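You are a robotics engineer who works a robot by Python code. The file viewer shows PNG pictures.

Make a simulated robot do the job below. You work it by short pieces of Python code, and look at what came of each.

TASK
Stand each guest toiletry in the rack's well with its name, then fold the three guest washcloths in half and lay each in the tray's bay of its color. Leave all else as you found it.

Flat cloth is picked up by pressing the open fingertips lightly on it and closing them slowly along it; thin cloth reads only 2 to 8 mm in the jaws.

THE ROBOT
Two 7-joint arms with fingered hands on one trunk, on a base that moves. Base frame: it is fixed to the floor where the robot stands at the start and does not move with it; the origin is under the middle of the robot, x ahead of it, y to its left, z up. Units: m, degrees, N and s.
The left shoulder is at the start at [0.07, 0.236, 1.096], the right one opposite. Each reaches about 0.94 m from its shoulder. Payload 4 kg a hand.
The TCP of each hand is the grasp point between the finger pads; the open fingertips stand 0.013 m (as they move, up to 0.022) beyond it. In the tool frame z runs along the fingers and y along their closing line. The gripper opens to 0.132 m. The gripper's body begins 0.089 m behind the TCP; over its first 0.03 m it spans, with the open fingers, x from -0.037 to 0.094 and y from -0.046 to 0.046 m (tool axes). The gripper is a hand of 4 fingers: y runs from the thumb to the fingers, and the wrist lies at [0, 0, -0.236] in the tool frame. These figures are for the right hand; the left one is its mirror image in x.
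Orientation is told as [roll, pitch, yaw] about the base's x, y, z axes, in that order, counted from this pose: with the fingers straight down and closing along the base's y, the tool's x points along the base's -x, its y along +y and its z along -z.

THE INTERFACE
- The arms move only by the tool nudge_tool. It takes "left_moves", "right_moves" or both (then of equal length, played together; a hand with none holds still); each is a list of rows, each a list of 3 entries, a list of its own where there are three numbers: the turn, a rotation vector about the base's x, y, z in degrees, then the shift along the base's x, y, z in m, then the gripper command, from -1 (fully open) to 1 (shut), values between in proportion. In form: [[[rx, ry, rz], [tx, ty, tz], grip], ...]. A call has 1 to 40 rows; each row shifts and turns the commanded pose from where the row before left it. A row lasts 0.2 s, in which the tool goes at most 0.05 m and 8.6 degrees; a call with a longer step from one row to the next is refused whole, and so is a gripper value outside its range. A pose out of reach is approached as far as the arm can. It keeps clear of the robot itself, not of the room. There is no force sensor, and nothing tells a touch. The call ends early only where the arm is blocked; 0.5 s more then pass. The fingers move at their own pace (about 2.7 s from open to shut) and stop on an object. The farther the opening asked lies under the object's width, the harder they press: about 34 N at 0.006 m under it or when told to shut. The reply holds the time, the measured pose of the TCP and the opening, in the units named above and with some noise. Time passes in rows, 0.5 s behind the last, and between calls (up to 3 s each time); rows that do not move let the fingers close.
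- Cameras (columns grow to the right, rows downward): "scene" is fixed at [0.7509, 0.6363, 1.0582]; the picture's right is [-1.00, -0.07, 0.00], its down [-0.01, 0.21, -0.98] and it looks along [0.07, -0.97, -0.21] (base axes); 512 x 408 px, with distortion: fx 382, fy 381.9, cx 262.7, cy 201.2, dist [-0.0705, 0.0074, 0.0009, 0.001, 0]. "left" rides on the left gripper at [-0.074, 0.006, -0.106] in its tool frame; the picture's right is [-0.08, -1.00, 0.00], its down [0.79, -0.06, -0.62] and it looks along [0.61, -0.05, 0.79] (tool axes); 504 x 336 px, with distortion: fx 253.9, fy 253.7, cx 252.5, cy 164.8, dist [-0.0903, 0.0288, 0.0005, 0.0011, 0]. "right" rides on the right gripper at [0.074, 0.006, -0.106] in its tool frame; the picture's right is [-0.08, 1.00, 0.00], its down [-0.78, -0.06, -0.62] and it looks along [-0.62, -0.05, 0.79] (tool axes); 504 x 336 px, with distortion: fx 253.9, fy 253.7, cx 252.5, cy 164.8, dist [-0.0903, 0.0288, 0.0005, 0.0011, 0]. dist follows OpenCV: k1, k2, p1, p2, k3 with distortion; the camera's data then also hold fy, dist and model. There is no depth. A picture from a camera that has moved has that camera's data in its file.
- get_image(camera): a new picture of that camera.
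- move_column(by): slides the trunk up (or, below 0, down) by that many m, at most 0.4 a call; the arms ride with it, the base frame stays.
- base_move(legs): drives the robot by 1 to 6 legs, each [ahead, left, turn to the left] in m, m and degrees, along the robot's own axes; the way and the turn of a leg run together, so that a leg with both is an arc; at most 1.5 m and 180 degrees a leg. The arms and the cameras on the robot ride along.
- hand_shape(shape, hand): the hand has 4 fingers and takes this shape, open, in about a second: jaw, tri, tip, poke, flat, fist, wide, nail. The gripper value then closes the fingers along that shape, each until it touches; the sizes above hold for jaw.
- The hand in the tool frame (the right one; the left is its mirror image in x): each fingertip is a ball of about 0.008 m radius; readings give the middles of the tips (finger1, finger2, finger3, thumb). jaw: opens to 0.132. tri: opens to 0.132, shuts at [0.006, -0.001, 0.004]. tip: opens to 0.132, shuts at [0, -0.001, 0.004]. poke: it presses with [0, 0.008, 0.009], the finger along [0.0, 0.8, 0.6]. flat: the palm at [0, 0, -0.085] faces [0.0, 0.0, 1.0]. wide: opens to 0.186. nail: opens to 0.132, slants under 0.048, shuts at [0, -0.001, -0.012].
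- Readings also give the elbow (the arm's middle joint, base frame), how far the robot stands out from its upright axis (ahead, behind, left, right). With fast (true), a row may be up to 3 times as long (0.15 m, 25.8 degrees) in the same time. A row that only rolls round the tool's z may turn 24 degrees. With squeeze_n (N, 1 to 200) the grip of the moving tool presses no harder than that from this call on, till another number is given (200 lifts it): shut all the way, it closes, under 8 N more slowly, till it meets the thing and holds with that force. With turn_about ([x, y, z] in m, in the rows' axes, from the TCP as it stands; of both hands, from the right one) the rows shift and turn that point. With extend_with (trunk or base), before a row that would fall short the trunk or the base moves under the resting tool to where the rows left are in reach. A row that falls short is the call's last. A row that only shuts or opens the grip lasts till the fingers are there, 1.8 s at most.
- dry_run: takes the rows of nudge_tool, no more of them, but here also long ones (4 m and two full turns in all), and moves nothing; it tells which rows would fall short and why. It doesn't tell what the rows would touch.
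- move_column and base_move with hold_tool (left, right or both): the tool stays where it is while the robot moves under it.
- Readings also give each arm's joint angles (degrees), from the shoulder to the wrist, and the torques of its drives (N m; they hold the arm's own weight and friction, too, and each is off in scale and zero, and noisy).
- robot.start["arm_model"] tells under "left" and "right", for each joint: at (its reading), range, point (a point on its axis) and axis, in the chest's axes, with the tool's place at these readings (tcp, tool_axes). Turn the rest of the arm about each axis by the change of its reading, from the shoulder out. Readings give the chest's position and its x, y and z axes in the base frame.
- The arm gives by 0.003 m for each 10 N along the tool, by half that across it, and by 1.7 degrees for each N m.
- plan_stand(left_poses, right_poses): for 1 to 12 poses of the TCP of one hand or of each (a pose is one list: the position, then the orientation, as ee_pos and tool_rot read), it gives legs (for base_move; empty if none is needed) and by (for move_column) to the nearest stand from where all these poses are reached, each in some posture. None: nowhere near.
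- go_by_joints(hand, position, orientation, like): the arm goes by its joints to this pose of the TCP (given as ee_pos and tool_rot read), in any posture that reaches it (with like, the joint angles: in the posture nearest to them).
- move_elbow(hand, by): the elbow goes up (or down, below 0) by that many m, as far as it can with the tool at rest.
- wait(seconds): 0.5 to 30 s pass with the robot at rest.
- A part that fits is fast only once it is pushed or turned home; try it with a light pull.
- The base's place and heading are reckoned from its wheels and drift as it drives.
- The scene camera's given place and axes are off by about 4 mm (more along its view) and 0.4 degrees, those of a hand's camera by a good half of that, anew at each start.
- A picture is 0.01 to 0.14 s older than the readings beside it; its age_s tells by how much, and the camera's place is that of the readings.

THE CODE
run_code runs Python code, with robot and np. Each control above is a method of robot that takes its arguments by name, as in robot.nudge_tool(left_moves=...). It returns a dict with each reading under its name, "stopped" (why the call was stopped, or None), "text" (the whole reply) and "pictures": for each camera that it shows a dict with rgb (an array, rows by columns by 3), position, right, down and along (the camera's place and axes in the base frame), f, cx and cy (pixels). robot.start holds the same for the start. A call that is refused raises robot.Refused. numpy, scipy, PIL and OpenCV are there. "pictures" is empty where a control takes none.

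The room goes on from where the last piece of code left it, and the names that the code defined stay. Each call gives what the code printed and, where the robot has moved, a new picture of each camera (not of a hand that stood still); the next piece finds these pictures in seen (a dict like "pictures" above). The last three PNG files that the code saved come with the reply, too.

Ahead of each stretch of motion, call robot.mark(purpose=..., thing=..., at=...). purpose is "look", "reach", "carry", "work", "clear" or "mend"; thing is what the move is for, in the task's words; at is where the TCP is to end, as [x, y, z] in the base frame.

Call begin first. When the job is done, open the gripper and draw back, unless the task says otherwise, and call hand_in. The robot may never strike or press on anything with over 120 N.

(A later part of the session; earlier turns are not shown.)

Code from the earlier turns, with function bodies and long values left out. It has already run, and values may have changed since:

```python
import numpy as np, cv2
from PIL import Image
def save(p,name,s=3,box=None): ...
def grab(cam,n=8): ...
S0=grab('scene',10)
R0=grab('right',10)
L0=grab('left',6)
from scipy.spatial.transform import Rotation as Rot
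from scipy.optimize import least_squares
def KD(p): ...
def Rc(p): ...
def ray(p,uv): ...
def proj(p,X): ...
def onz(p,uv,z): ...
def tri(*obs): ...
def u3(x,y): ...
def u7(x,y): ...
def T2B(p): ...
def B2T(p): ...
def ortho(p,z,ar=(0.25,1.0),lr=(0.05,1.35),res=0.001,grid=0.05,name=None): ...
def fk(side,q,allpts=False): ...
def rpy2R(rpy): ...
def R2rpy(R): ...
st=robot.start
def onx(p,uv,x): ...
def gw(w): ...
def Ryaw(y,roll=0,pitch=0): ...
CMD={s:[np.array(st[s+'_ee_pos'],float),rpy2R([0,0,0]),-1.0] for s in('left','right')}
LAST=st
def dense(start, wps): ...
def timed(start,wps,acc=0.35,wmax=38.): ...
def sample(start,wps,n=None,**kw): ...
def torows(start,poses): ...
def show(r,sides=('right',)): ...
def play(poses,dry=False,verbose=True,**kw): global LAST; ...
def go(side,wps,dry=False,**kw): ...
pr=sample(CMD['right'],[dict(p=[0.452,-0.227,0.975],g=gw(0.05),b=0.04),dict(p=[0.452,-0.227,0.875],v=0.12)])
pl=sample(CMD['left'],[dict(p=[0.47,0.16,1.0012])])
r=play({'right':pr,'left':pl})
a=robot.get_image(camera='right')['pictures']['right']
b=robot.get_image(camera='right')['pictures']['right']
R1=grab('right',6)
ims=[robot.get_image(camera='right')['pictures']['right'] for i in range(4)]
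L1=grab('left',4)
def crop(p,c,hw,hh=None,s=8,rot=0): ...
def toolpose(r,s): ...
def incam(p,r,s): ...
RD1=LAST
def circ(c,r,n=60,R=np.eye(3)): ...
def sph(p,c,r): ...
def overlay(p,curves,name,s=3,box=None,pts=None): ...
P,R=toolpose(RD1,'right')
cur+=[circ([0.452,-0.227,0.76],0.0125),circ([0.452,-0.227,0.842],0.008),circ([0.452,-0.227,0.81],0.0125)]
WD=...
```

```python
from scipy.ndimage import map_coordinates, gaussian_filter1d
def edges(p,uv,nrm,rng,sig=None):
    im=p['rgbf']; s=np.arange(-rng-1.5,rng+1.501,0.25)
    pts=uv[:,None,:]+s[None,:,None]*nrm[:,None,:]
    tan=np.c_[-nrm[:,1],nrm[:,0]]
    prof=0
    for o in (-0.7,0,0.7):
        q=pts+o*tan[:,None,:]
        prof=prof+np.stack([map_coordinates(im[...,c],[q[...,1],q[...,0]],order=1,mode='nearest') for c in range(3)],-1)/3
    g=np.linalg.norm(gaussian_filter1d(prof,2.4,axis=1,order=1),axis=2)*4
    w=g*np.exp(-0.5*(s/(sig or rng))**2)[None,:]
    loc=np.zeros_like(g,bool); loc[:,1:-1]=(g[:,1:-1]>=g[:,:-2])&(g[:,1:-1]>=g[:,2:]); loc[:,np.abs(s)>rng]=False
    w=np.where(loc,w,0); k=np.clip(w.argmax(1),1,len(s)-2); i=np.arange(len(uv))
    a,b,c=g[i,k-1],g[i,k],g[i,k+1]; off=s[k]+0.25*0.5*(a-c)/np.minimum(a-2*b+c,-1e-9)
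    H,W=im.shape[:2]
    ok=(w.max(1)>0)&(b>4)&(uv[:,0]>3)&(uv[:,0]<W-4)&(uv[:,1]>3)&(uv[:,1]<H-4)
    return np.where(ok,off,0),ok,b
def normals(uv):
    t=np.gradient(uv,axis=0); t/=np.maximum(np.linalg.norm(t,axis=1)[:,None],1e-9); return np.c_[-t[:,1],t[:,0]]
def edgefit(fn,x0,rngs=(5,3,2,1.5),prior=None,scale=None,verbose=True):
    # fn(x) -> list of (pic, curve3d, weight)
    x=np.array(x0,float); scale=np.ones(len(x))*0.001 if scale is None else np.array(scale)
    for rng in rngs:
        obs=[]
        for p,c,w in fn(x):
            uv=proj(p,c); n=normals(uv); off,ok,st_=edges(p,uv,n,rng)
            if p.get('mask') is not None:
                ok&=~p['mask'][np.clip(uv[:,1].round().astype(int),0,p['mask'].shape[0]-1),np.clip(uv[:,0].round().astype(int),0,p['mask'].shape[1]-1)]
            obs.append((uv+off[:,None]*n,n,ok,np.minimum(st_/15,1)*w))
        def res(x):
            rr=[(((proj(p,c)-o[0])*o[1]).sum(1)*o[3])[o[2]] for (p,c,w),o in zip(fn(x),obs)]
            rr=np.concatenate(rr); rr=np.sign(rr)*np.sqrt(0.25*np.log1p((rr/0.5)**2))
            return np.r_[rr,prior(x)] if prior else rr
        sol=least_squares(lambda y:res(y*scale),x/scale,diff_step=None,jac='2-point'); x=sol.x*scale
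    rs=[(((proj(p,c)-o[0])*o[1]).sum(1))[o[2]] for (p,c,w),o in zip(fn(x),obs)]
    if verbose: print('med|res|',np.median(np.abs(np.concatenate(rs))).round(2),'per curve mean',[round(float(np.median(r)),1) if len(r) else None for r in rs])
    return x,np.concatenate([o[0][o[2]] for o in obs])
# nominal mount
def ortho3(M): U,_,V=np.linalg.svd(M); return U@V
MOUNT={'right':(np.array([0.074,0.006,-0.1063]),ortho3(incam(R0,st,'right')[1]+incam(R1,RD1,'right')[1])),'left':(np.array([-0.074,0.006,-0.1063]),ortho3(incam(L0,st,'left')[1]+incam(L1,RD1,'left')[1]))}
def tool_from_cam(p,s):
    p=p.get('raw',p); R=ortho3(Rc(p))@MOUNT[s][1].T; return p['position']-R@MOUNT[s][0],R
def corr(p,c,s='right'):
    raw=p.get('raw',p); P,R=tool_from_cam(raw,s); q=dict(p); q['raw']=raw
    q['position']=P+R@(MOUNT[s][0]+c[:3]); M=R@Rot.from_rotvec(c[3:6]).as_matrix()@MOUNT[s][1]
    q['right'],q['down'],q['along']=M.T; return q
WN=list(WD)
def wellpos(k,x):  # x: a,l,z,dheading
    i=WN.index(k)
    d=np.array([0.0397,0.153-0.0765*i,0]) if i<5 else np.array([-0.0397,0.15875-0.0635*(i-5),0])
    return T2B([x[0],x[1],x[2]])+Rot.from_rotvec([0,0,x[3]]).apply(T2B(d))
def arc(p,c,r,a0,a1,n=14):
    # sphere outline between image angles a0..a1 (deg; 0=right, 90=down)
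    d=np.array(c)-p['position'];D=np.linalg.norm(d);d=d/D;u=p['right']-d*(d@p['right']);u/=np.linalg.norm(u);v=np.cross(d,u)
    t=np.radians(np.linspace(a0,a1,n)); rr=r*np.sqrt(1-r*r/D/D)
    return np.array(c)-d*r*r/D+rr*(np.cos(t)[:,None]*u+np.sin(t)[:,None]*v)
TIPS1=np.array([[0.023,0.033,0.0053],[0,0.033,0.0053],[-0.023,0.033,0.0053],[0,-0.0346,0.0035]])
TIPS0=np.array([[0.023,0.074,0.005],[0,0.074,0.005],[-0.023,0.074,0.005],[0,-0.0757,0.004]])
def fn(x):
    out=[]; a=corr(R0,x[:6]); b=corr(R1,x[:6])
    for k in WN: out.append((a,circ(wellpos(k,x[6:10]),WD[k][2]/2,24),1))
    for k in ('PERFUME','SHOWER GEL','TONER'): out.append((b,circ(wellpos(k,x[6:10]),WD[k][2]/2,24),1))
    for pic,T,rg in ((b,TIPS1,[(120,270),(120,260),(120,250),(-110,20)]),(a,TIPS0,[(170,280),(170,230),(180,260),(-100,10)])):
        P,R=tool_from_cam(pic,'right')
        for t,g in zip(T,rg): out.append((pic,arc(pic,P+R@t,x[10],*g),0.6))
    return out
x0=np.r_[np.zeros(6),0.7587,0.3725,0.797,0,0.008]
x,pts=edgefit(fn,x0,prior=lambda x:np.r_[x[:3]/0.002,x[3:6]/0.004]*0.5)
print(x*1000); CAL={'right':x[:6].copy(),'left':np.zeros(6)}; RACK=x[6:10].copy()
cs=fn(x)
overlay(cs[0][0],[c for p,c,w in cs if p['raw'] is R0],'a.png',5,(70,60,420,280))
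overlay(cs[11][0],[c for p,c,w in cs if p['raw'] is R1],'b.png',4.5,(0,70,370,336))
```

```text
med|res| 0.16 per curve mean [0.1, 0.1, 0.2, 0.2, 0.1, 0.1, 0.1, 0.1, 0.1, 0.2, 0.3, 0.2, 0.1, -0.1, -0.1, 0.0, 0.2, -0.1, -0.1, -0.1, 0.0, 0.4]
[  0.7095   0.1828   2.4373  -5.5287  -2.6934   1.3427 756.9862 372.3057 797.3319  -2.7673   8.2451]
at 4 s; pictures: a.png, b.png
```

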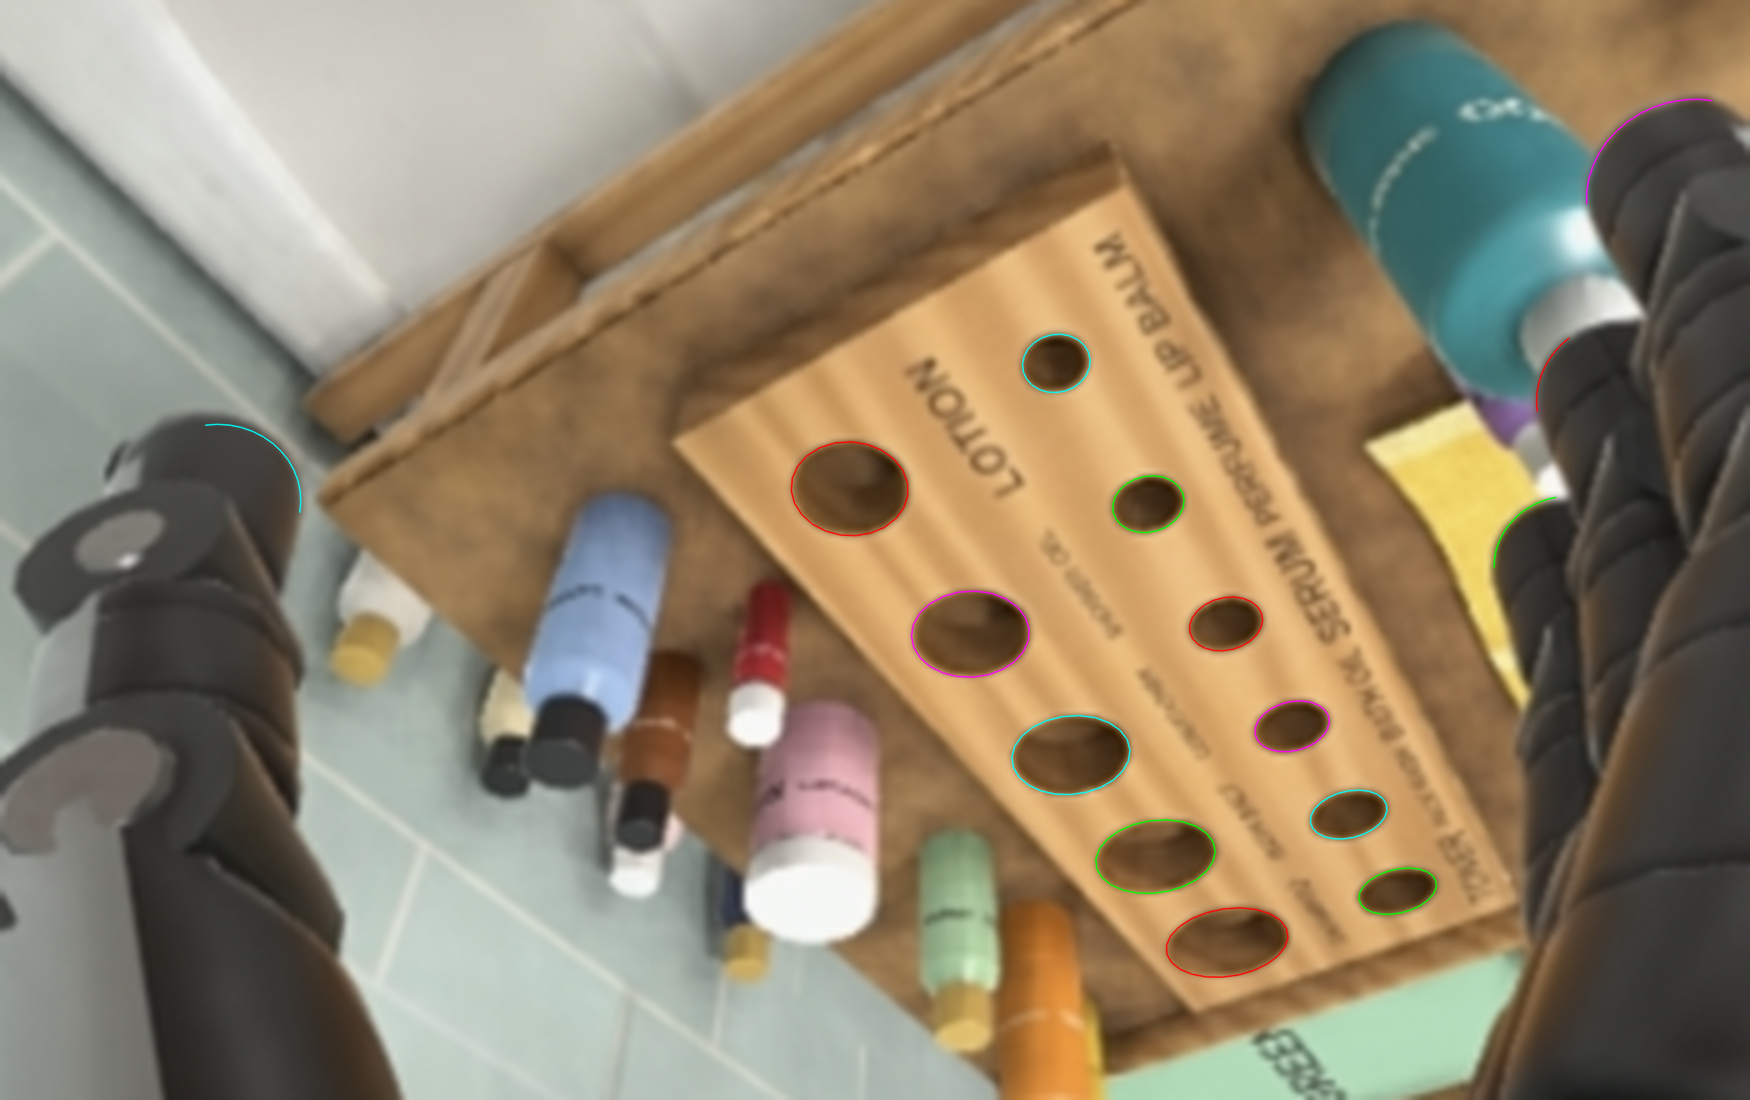

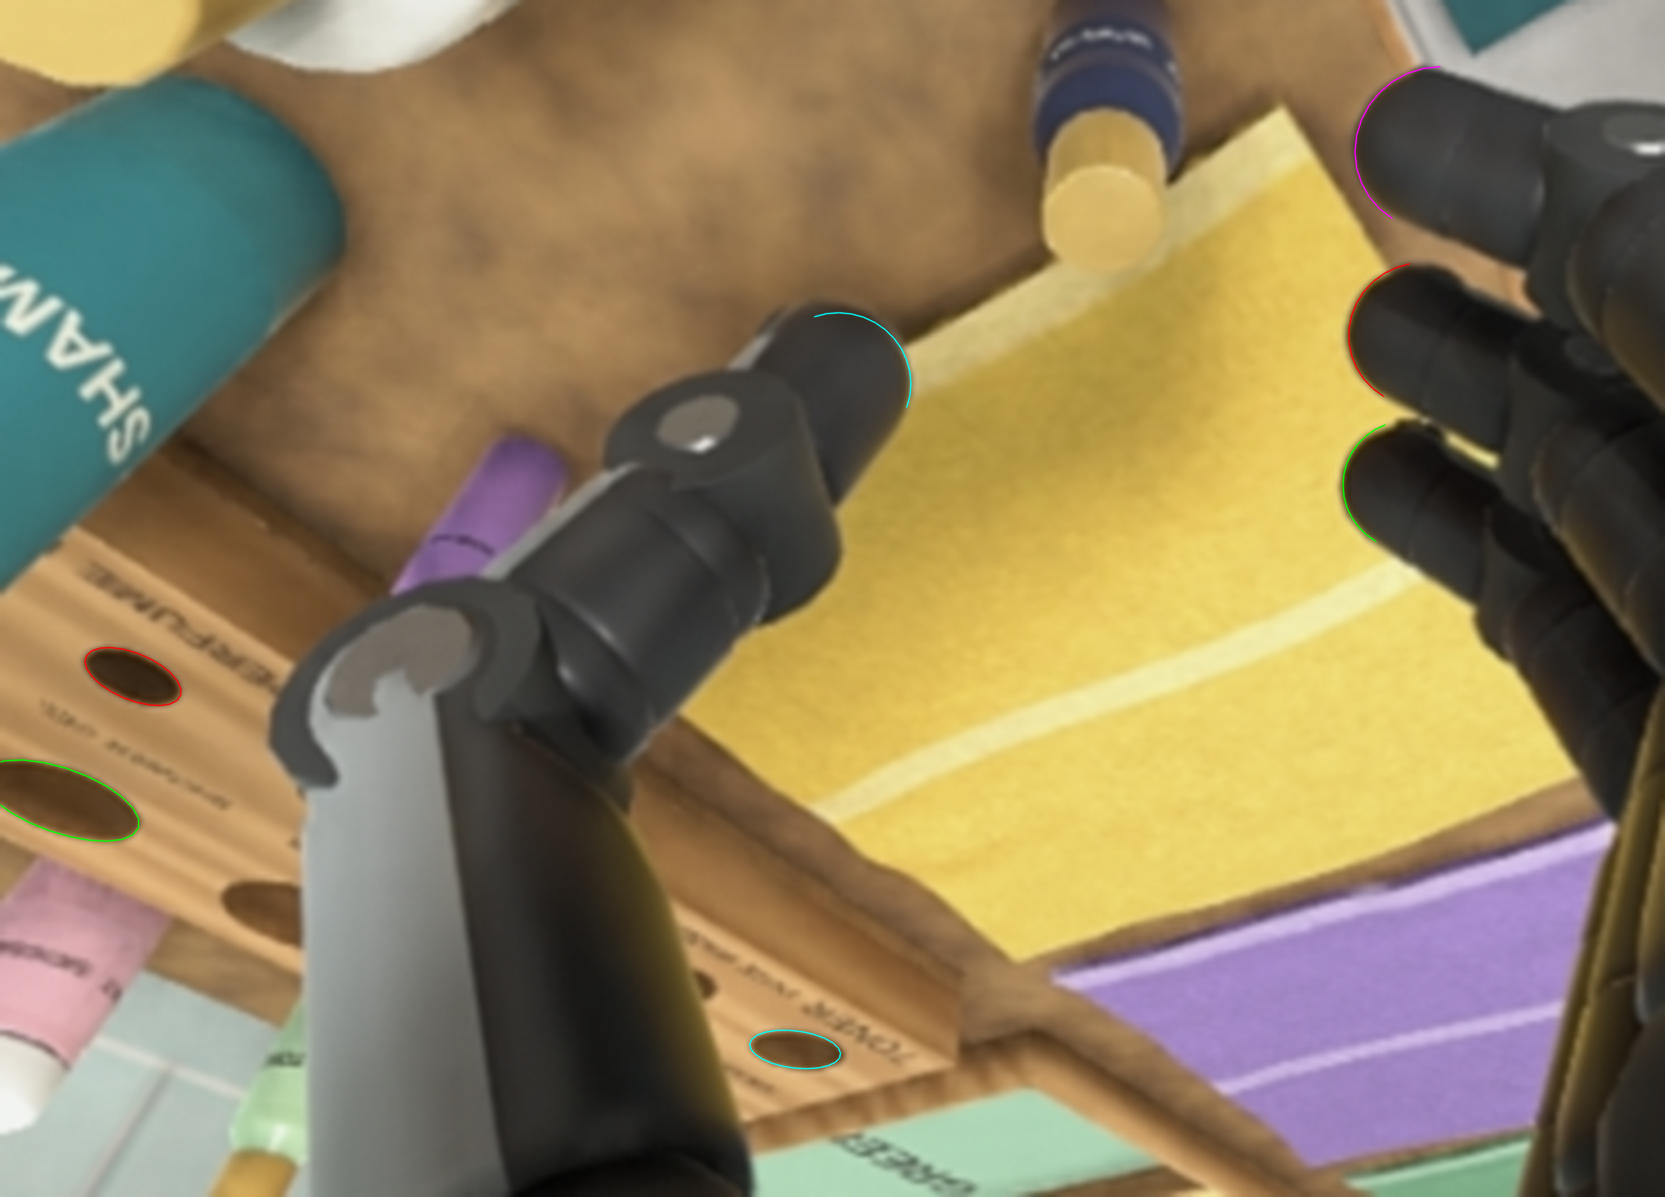

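```python
def corrS(p,c):
    raw=p.get('raw',p); q=dict(p); q['raw']=raw; q['position']=raw['position']+c[:3]
    q['right'],q['down'],q['along']=(Rot.from_rotvec(c[3:6]).as_matrix()@ortho3(Rc(raw))).T; return q
def bottle(p,base,r,hb,ht,rc,hc=None,tilt=(0,0),parts='sbtc',z0=0.004,n=10):
    Rb=Rot.from_rotvec([tilt[0],tilt[1],0]).as_matrix(); base=np.array(base,float)
    c=Rb.T@(p['position']-base); D=np.hypot(c[0],c[1]); az=np.arctan2(c[1],c[0]); out=[]
    def ring(z,rr,a0,a1,m): t=az+np.linspace(a0,a1,m); return base+np.c_[rr*np.cos(t),rr*np.sin(t),np.full(m,z)]@Rb.T
    def side(za,zb,rr,sg,m): t=az+sg*np.arccos(min(rr/D,1)); return base+np.c_[np.full(m,rr*np.cos(t)),np.full(m,rr*np.sin(t)),np.linspace(za,zb,m)]@Rb.T
    if 's' in parts or 'l' in parts: out.append(side(z0,hb,r,-1,n))
    if 's' in parts or 'r' in parts: out.append(side(z0,hb,r,1,n))
    if 'b' in parts: out.append(ring(0.001,r,-1.0,1.0,12))
    if 't' in parts: out.append(ring(ht,rc,np.pi-1.5,np.pi+1.5,14))
    if 'n' in parts: out.append(ring(ht,rc,-1.2,1.2,10))
    if 'c' in parts:
        hc=hc or 0.014
        out+= [side(ht-hc,ht-0.001,rc,-1,5),side(ht-hc,ht-0.001,rc,1,5)]
    return out
ZT=0.760
BT={ # a,l,r,hb,ht,rc
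'navy':[0.4155,0.2905,0.012,0.052,0.082,0.0083],'purple':[0.597,0.298,0.0098,0.055,0.082,0.0072],
'teal':[0.59,0.213,0.026,0.125,0.160,0.0125],'white':[0.445,0.206,0.021,0.108,0.141,0.012],
'blue':[0.892,0.210,0.017,0.09,0.116,0.011],'red':[0.866,0.264,0.0085,0.05,0.072,0.0085],'brown':[0.923,0.275,0.011,0.058,0.087,0.008],
'pink':[0.894,0.340,0.0235,0.066,0.087,0.023],'green':[0.886,0.438,0.015,0.068,0.095,0.011],'orange':[0.884,0.506,0.019,0.1,0.129,0.012],'yellow':[0.905,0.585,0.0137,0.06,0.087,0.01]}
R0c=corr(R0,CAL['right']);R1c=corr(R1,CAL['right'])
def fn(x):
    s=corrS(S0,x[:6]); out=[(s,circ(wellpos(k,RACK),WD[k][2]/2,24),1) for k in WN[:10]]
    b=T2B([x[6],x[7],x[12]])
    for pic,parts in((R1c,'sbtnc'),(s,'sbtc'),(L0,'sbtnc')): out+=[(pic,c,0.3 if pic is L0 else 1) for c in bottle(pic,b,x[8],0.05,x[9],x[10],parts=parts)]
    return out
x0=np.r_[np.zeros(6),0.4155,0.2905,0.012,0.082,0.0083,0,ZT]
x,pts=edgefit(fn,x0,rngs=(3,2,1.5),prior=lambda x:np.r_[x[:3]/0.004,x[3:6]/0.007,x[11]/0.001]*0.5)
print(x*1000, T2B([x[6],x[7],x[12]])); CALS=x[:6].copy(); S0c=corrS(S0,CALS)
cs=fn(x)
overlay(R1c,[c for p,c,w in cs if p is R1c],'a.png',12,(205,55,290,140))
allb=sum([bottle(S0c,T2B([v[0],v[1],ZT]),*v[2:]) for v in BT.values()],[])
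overlay(S0c,[c for p,c,w in cs if p.get('raw') is S0]+allb,'b.png',7,(210,160,460,260))
overlay(R0c,sum([bottle(R0c,T2B([v[0],v[1],ZT]),*v[2:]) for v in BT.values()],[]),'c.png',4.5,(150,0,504,310))
```

```text
med|res| 0.19 per curve mean [0.1, 0.1, 0.0, 0.1, 0.0, 0.1, 0.1, -0.0, -0.0, -0.2, -0.2, 0.3, -0.4, -0.6, 0.1, -0.4, -0.1, -0.3, 0.1, 0.2, 0.5, -0.0, 0.2, 0.6, -0.7, 0.1, -0.3, -0.1, 0.6, -0.4]
[ -2.755   -2.7383   3.7247   3.8675   1.5527   2.1563 416.11   289.1169  11.685   78.7202   8.1838   0.     760.4878] [ 0.4506 -0.2317  0.7605]
at 4 s; pictures: a.png, b.png, c.png
```

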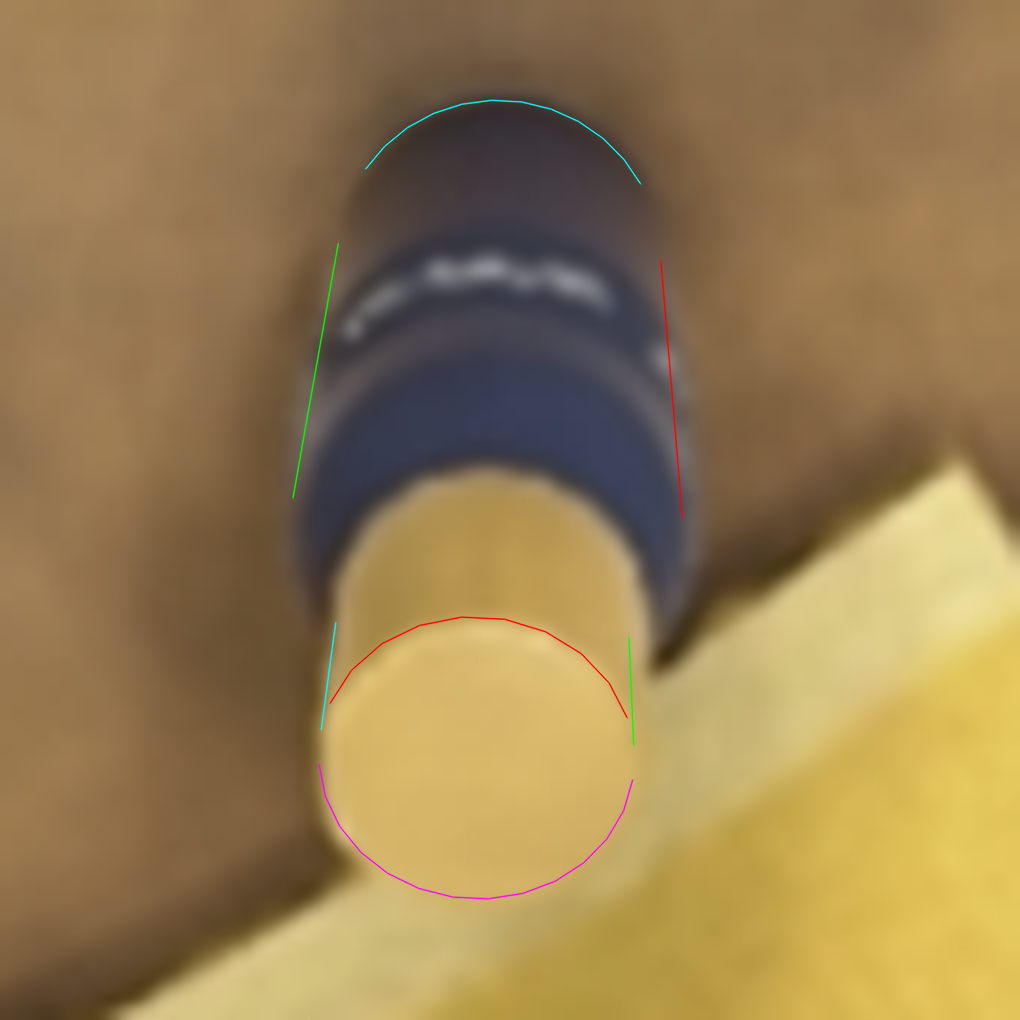

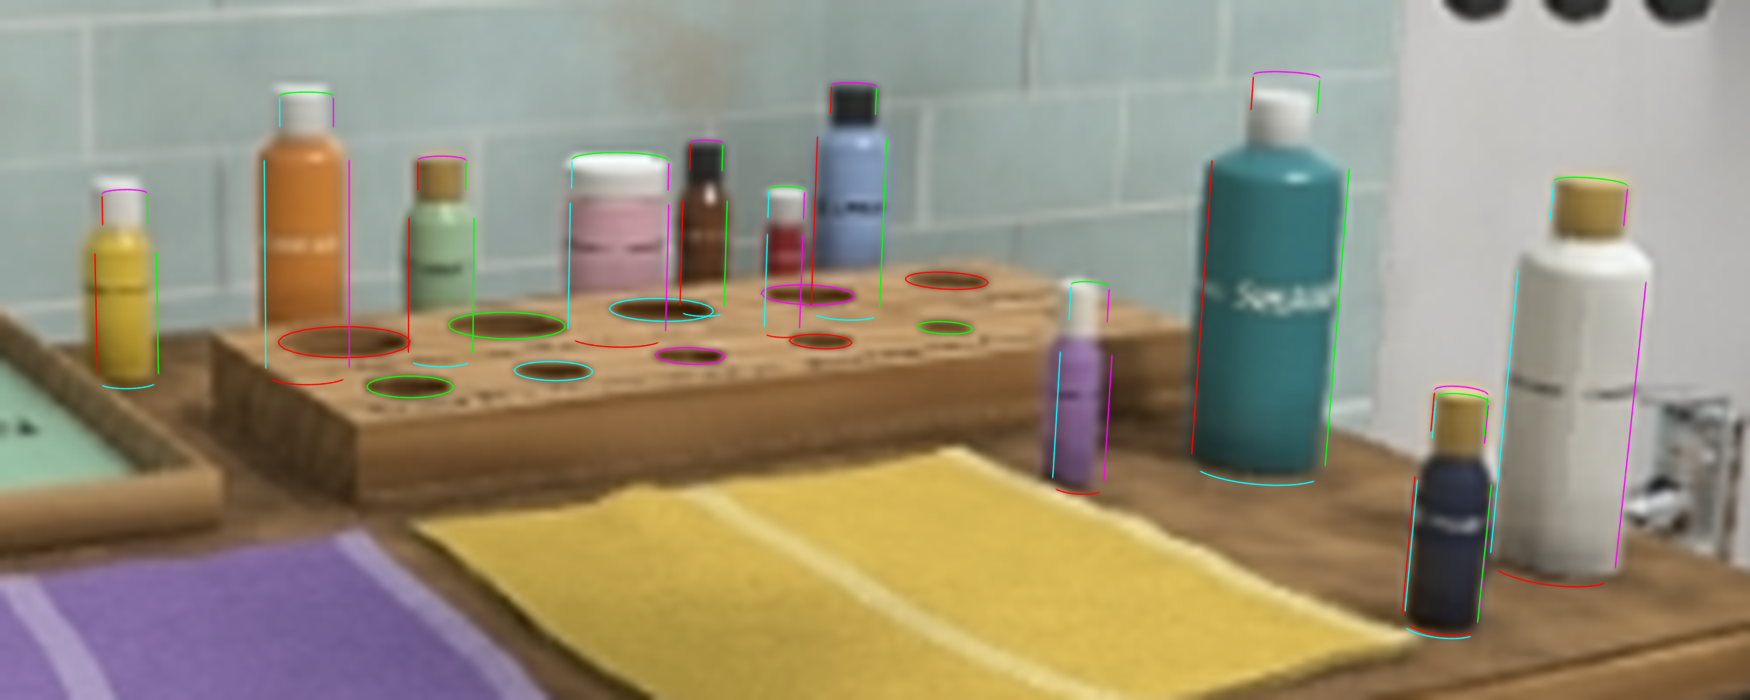

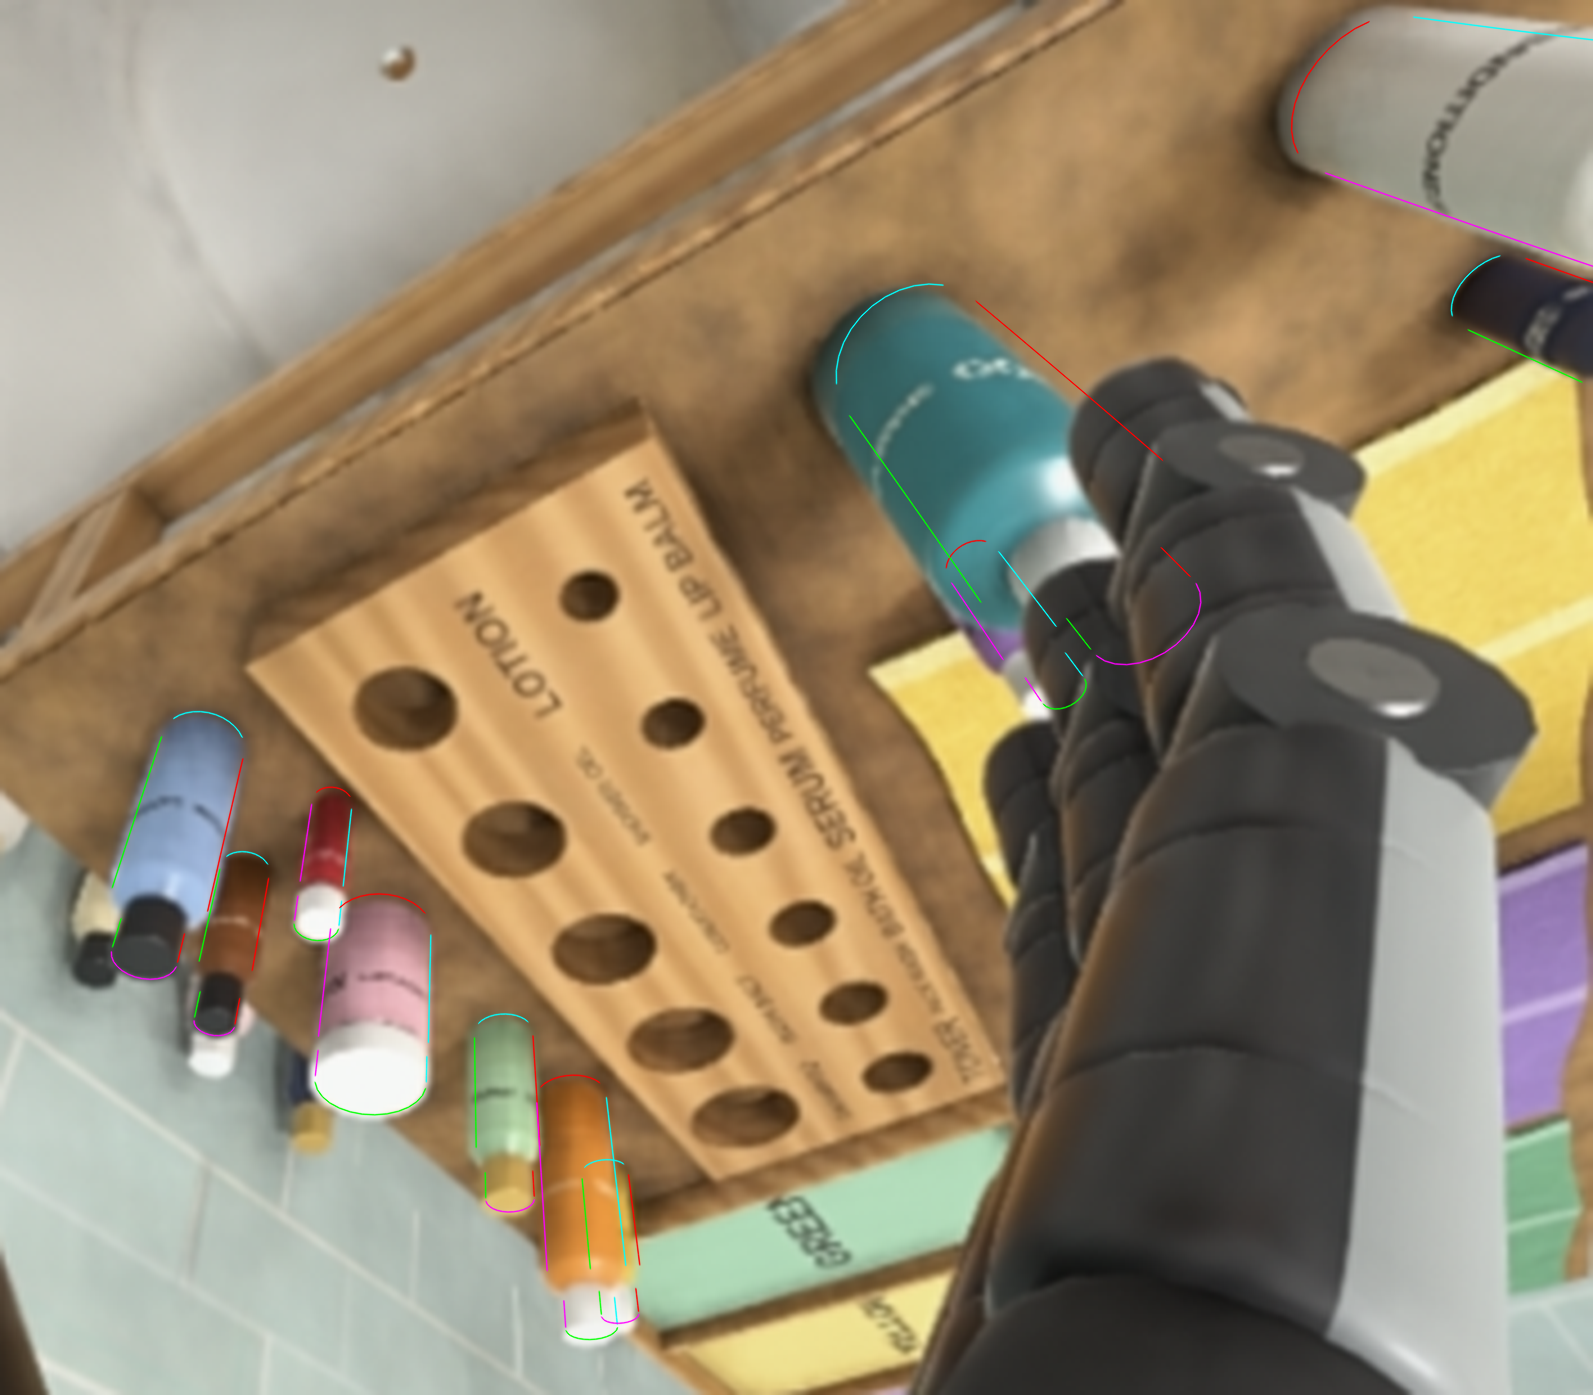

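```python
BT['teal'][:2]=[0.598,0.211];BT['teal'][4]=0.152;BT['white'][:2]=[0.447,0.202];BT['purple'][:2]=[0.603,0.299];BT['yellow'][:2]=[0.905,0.588];BT['yellow'][4]=0.092;BT['orange'][4]=0.131;BT['navy'][:2]=[0.416,0.289];BT['navy'][4]=0.079
VIEW={'navy':{'R1':'sbtnc','S':'sbtc','R0':'b'},'purple':{'R1':'b','S':'sbtc'},'teal':{'R1':'bs','S':'sbtc','R0':'bs'},'white':{'R1':'b','S':'sbtc','R0':'bs'},
'blue':{'S':'stc','R0':'sbtc'},'red':{'S':'stc','R0':'sbtc'},'brown':{'S':'stc','R0':'sbt'},'pink':{'S':'stc','R0':'sbtc'},'green':{'S':'stc','R0':'sbtc'},'orange':{'S':'stc','R0':'sbt'},'yellow':{'S':'sbtc'}}
PICS={'R0':R0c,'R1':R1c,'S':S0c}
def fitb(k,zt,free_z=False):
    v=BT[k]
    def fn(x):
        out=[]
        for pn,parts in VIEW[k].items():
            z0=0.035 if (pn=='S' and 'b' not in parts) else 0.004
            out+=[(PICS[pn],c,1) for c in bottle(PICS[pn],T2B([x[0],x[1],x[5]]),x[2],v[3],x[3]-x[5],x[4],parts=parts,z0=z0)]
        return out
    x0=np.r_[v[0],v[1],v[2],ZT+v[4],v[5],zt]
    x,_=edgefit(fn,x0,rngs=(3,2,1.5),prior=lambda x:np.r_[(x[5]-zt)/(0.01 if free_z else 1e-4),(x[:2]-x0[:2])/0.01],verbose=False)
    return x
for k in BT: print(k,(fitb(k,0.761,True)*1000).round(1))
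```

```text
navy [416.2 289.2  11.6 839.    8.2 760.7]
purple [601.9 299.6  10.1 842.3   7.3 761.5]
teal [597.  210.3  26.9 911.5  12.2 761.4]
white [448.3 201.8  22.4 897.9  11.5 763.2]
blue [892.6 210.2  18.3 875.5  11.2 764.2]
red [865.5 264.7   8.4 831.7   9.  762.9]
brown [923.3 276.1  12.5 845.4   8.9 761.7]
pink [895.3 340.7  24.6 846.5  24.6 764.9]
green [888.5 438.7  16.5 853.5  12.4 763. ]
orange [886.3 507.5  19.3 891.9  11.1 761.5]
yellow [906.2 588.8  14.5 852.8  11.  764.6]
at 4 s; pictures: none, as the robot has not moved
```

```python
ZT=0.762
for k in BT:
    x=fitb(k,ZT); BT[k][0],BT[k][1],BT[k][2],BT[k][4],BT[k][5]=x[0],x[1],x[2],x[3]-ZT,x[4]
print({k:np.round(v,4).tolist() for k,v in BT.items()})
def look(s='right',n=5): 
    return corr(grab(s,n),CAL[s],s)
def bias(p,s='right'):
    P,R=tool_from_cam(p,s); return P-CMD[s][0], np.degrees(Rot.from_matrix(R@CMD[s][1].T).as_rotvec())
print(bias(R1c))
tgt=T2B([BT['navy'][0],BT['navy'][1],0.808])+np.array([0,0.001,0])
d=bias(R1c)[0]
ps=sample(CMD['right'],[dict(p=np.r_[tgt[:2]-d[:2],0.85],v=0.1,b=0.015),dict(p=tgt-d,v=0.08)])
ps+=[[ps[-1][0],ps[-1][1],ps[-1][2]],[ps[-1][0],ps[-1][1],1.0]]
r=play({'right':ps},squeeze_n=10)
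R2=look();S2=corrS(grab('scene',5),CALS);print(bias(R2))
save(R2,'a.png',3);save(S2,'b.png',10,(385,170,465,260))
```

```text
{'navy': [0.4163, 0.2893, 0.0124, 0.052, 0.0767, 0.0082], 'purple': [0.6016, 0.2997, 0.0102, 0.055, 0.0804, 0.0072], 'teal': [0.5968, 0.2103, 0.0271, 0.125, 0.1494, 0.0121], 'white': [0.4482, 0.2019, 0.0221, 0.108, 0.1359, 0.0115], 'blue': [0.8932, 0.2106, 0.0181, 0.09, 0.1129, 0.0112], 'red': [0.8656, 0.2649, 0.0082, 0.05, 0.0697, 0.009], 'brown': [0.9232, 0.276, 0.0125, 0.058, 0.0834, 0.0089], 'pink': [0.896, 0.3415, 0.0241, 0.066, 0.084, 0.0246], 'green': [0.8887, 0.439, 0.0163, 0.068, 0.0914, 0.0124], 'orange': [0.8863, 0.5075, 0.0194, 0.1, 0.13, 0.011], 'yellow': [0.9125, 0.5867, 0.0145, 0.06, 0.0896, 0.011]}
(array([-0.0005, -0.0002,  0.0022]), array([0.1762, 0.1347, 0.082 ]))
t 7.3 stopped None
right pos [ 0.452  -0.229   0.8083] T [0.4144 0.2916 0.8083] rot [0.2, 0.1, 0.1] w 0.0163 err [0.0005 0.0016 0.0025] 
  q [-50.7, 141.1, 43.2, 122.8, -58.0, 14.8, 75.7] tau [15.69, 4.75, 5.42, -2.3, 0.13, 0.03, 0.05] elbow [0.3037, -0.4362, 1.2575] 
  tips [[0.0233, 0.0081, 0.005], [-0.0005, 0.0178, 0.0056], [-0.0223, 0.0076, 0.0052], [0.0002, -0.0227, 0.0041]]
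(array([0.0007, 0.0006, 0.003 ]), array([0.1934, 0.0828, 0.0455]))
at 7 s; pictures: scene, right, a.png, b.png
```

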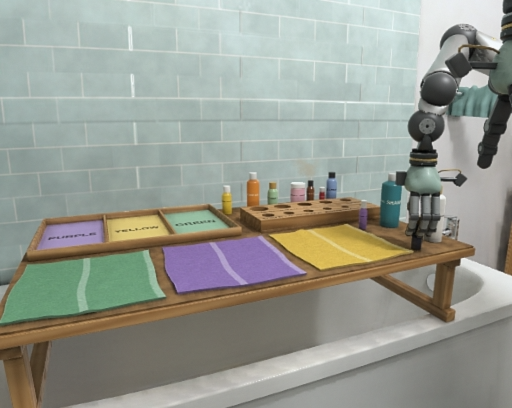

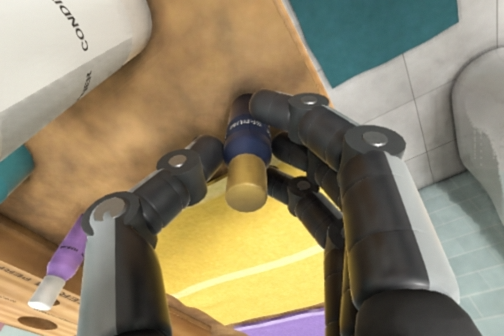

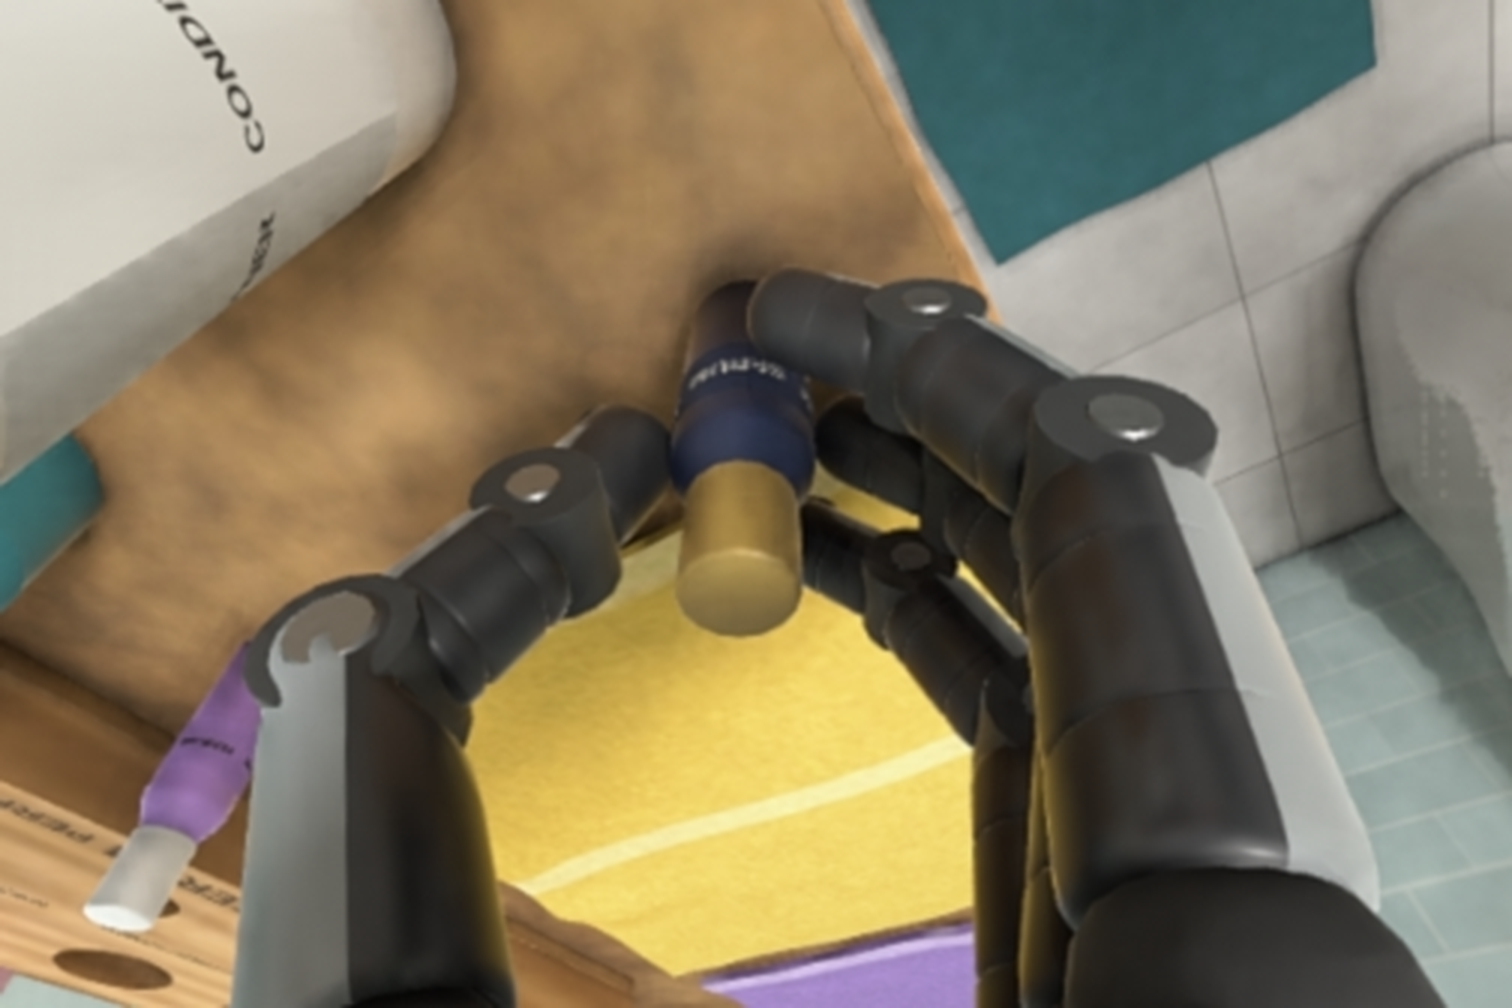

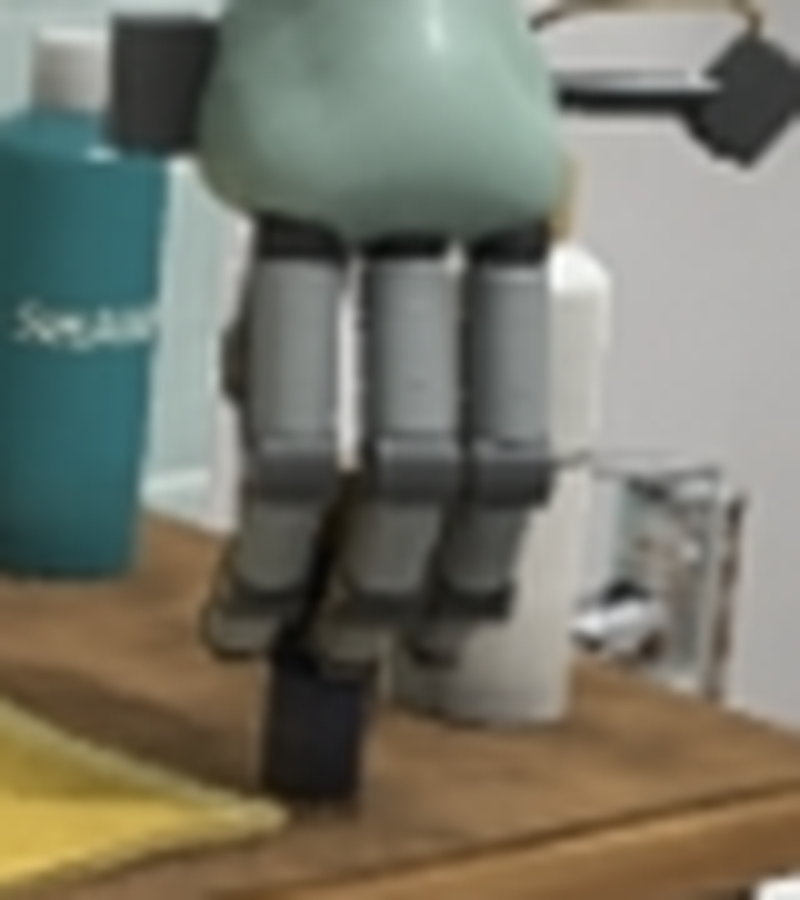

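```python
def unwrap(p,base,r,z0,z1,span=80,res=0.00008,tilt=(0,0)):
    Rb=Rot.from_rotvec([tilt[0],tilt[1],0]).as_matrix(); base=np.array(base,float)
    c=Rb.T@(p['position']-base); az=np.arctan2(c[1],c[0])
    t=az+np.arange(-np.radians(span),np.radians(span),res/r); z=np.arange(z1,z0,-res)
    TT,ZZ=np.meshgrid(t,z); X=base+np.c_[r*np.cos(TT.ravel()),r*np.sin(TT.ravel()),ZZ.ravel()]@Rb.T
    uv=proj(p,X).astype(np.float32)
    im=cv2.remap(p['rgbf'].astype(np.float32),uv[:,0].reshape(TT.shape),uv[:,1].reshape(TT.shape),cv2.INTER_LANCZOS4)
    lo,hi=np.percentile(im,1),np.percentile(im,99.8)
    return np.clip((im-lo)/(hi-lo)*255,0,255).astype(np.uint8)
R2=look(n=16)
nb=T2B([BT['navy'][0],BT['navy'][1],ZT])
a=unwrap(R2,nb,0.012,0.018,0.042,res=0.00005);b=unwrap(R1c,nb,0.012,0.018,0.042,res=0.00005);c=unwrap(R0c,nb,0.012,0.018,0.042,res=0.00005);d=unwrap(L0,nb,0.012,0.018,0.042,res=0.00005)
Image.fromarray(np.vstack([np.hstack([a,b]),np.hstack([c,d])])).save('a.png')
crop(R2,(247,125),30,22,s=20,rot=180).save('b.png')
```

```text
at 7 s; pictures: a.png, b.png
```

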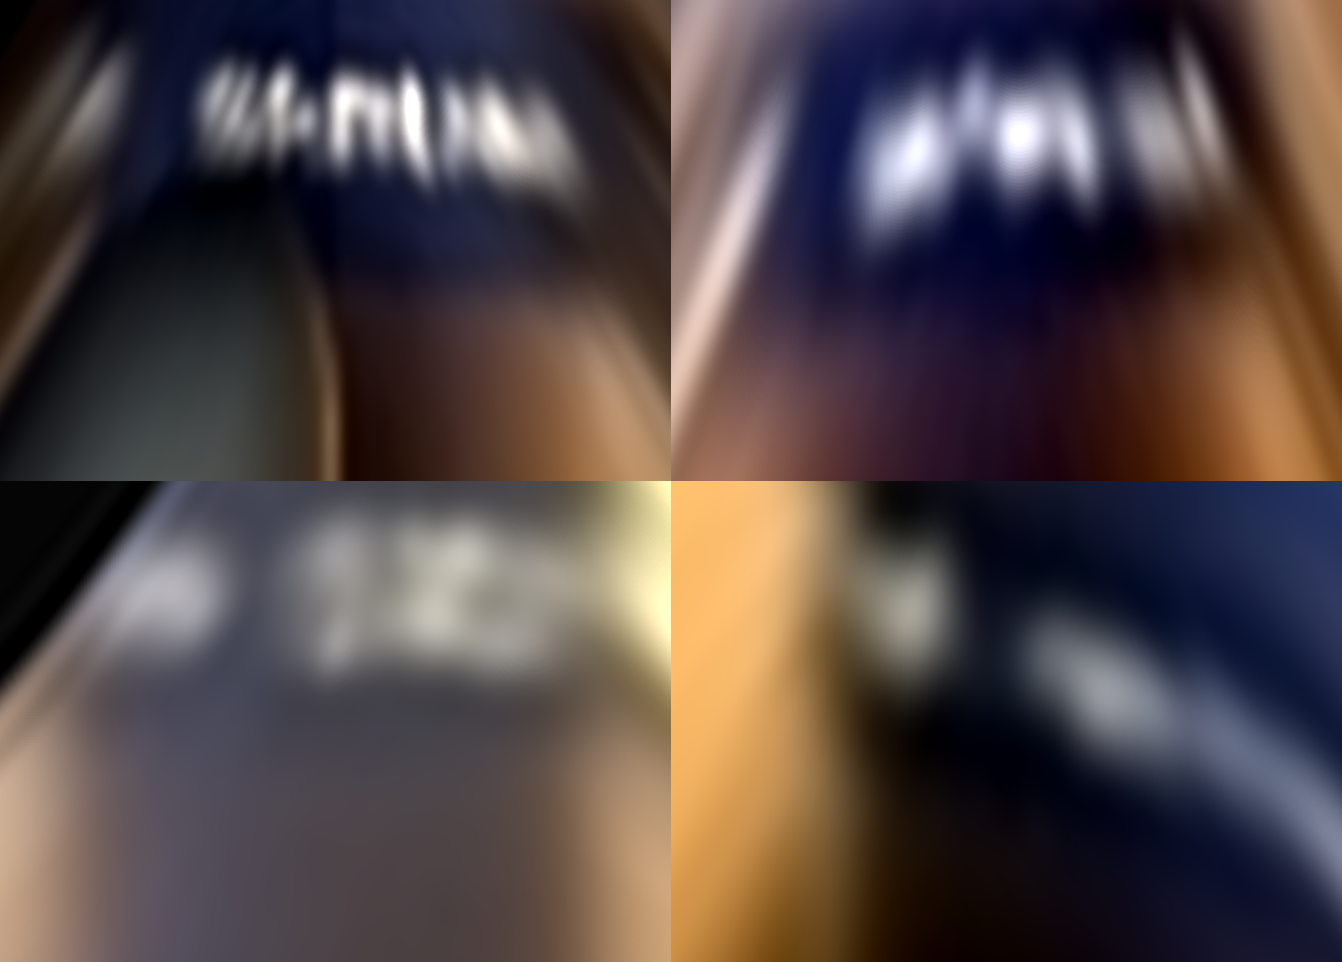

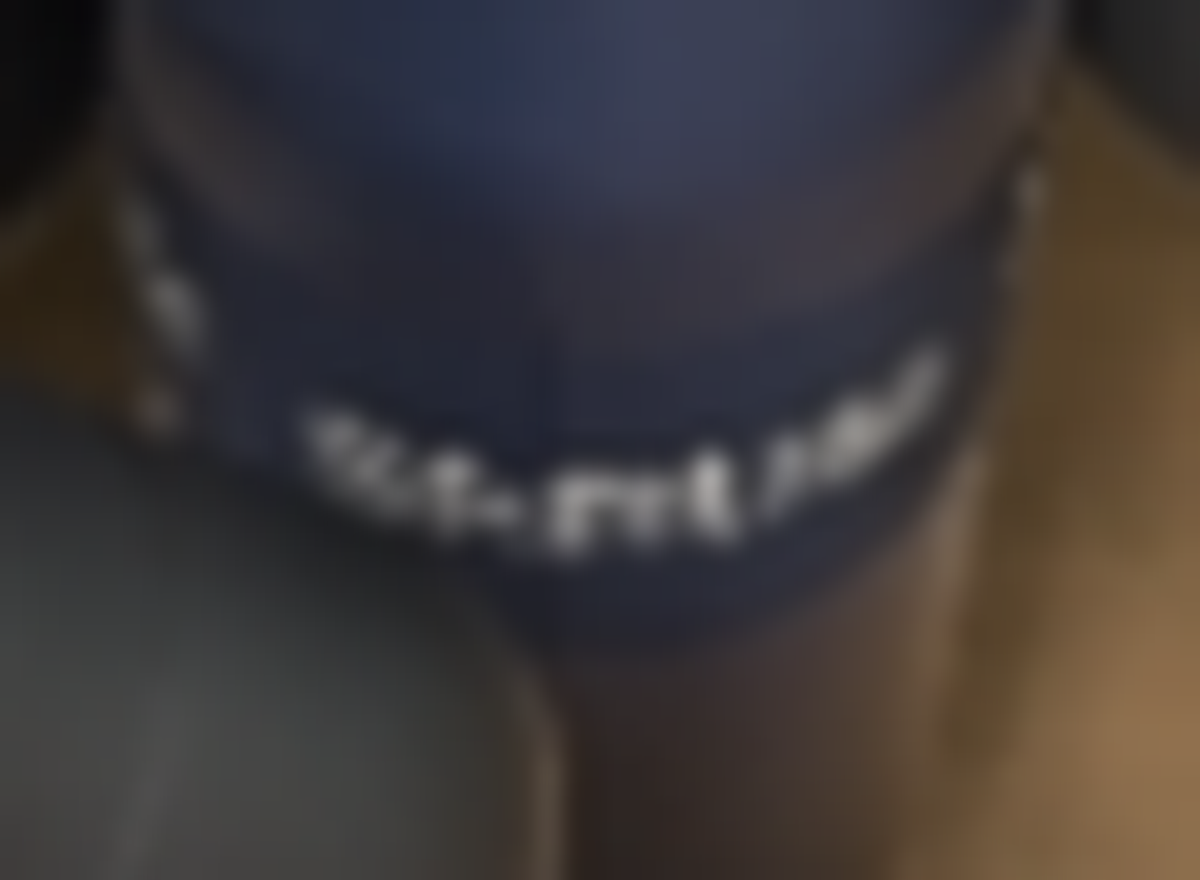

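```python
def fit_inhand(p,k,base0,parts='sbtnc',zsig=1e-4,show_=None,rngs=(4,2.5,1.5),tilt0=(0,0),hb=None,free_r=False):
    v=BT[k]
    def fn(x): return [(p,c,1) for c in bottle(p,x[:3],x[5],hb or v[3]-0.008,v[4],x[6],tilt=x[3:5],parts=parts)]
    x0=np.r_[base0,tilt0,v[2],v[5]]
    x,pts=edgefit(fn,x0,rngs=rngs,scale=[.001,.001,.001,.01,.01,.001,.001],prior=lambda x:np.r_[(x[2]-base0[2])/zsig,x[3:5]/0.1,(x[5:7]-x0[5:7])/0.0005])
    return x,[c for _,c,_ in fn(x)],pts
x,cs,pts=fit_inhand(R2,'navy',nb)
print(x,nb); P,R=tool_from_cam(R2,'right'); HELD=R.T@(x[:3]-P); print('in tool',HELD)
overlay(R2,cs,'b.png',9,(195,85,305,220),pts=pts)
W=wellpos('SERUM',RACK); hov=W+np.array([0,0,0.007])-R@HELD; d=bias(R2)[0]
robot.mark(purpose='carry',thing='serum',at=list(hov-[0,0,0.036]))
p0=CMD['right'][0]
r=go('right',[dict(p=p0+[0,0,0.115],v=0.15,b=0.05),dict(p=np.r_[hov[:2]-d[:2],p0[2]+0.115],b=0.04),dict(p=hov-d,v=0.1)])
R3=look();S3=corrS(grab('scene',5),CALS);print(bias(R3))
save(R3,'a.png',3)
```

```text
med|res| 0.29 per curve mean [0.0, -0.1, 0.0, 0.0, -0.1, 0.5, -0.1]
[ 0.4506 -0.2314  0.762   0.0151  0.0265  0.0124  0.0088] [ 0.4509 -0.2317  0.762 ]
in tool [ 0.0015 -0.0016  0.0468]
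t 11.5 stopped None
right pos [ 0.6376 -0.4718  0.8495] T [0.7159 0.3415 0.8495] rot [0.2, 0.1, 0.1] w 0.0103 err [-0.0008  0.0007  0.0014] 
  q [-62.6, 144.7, 34.6, 56.9, -68.6, 39.2, 18.3] tau [22.7, 5.72, 3.62, -5.26, 0.06, 0.01, 0.02] elbow [0.3426, -0.4221, 1.206] 
  tips [[0.0232, 0.0013, 0.0037], [0.0003, 0.0183, 0.0054], [-0.0226, 0.002, 0.0024], [-0.0005, -0.0179, 0.003]]
(array([-0.0002, -0.0005,  0.001 ]), array([0.2882, 0.2183, 0.0036]))
at 12 s; pictures: scene, right, b.png, a.png
```

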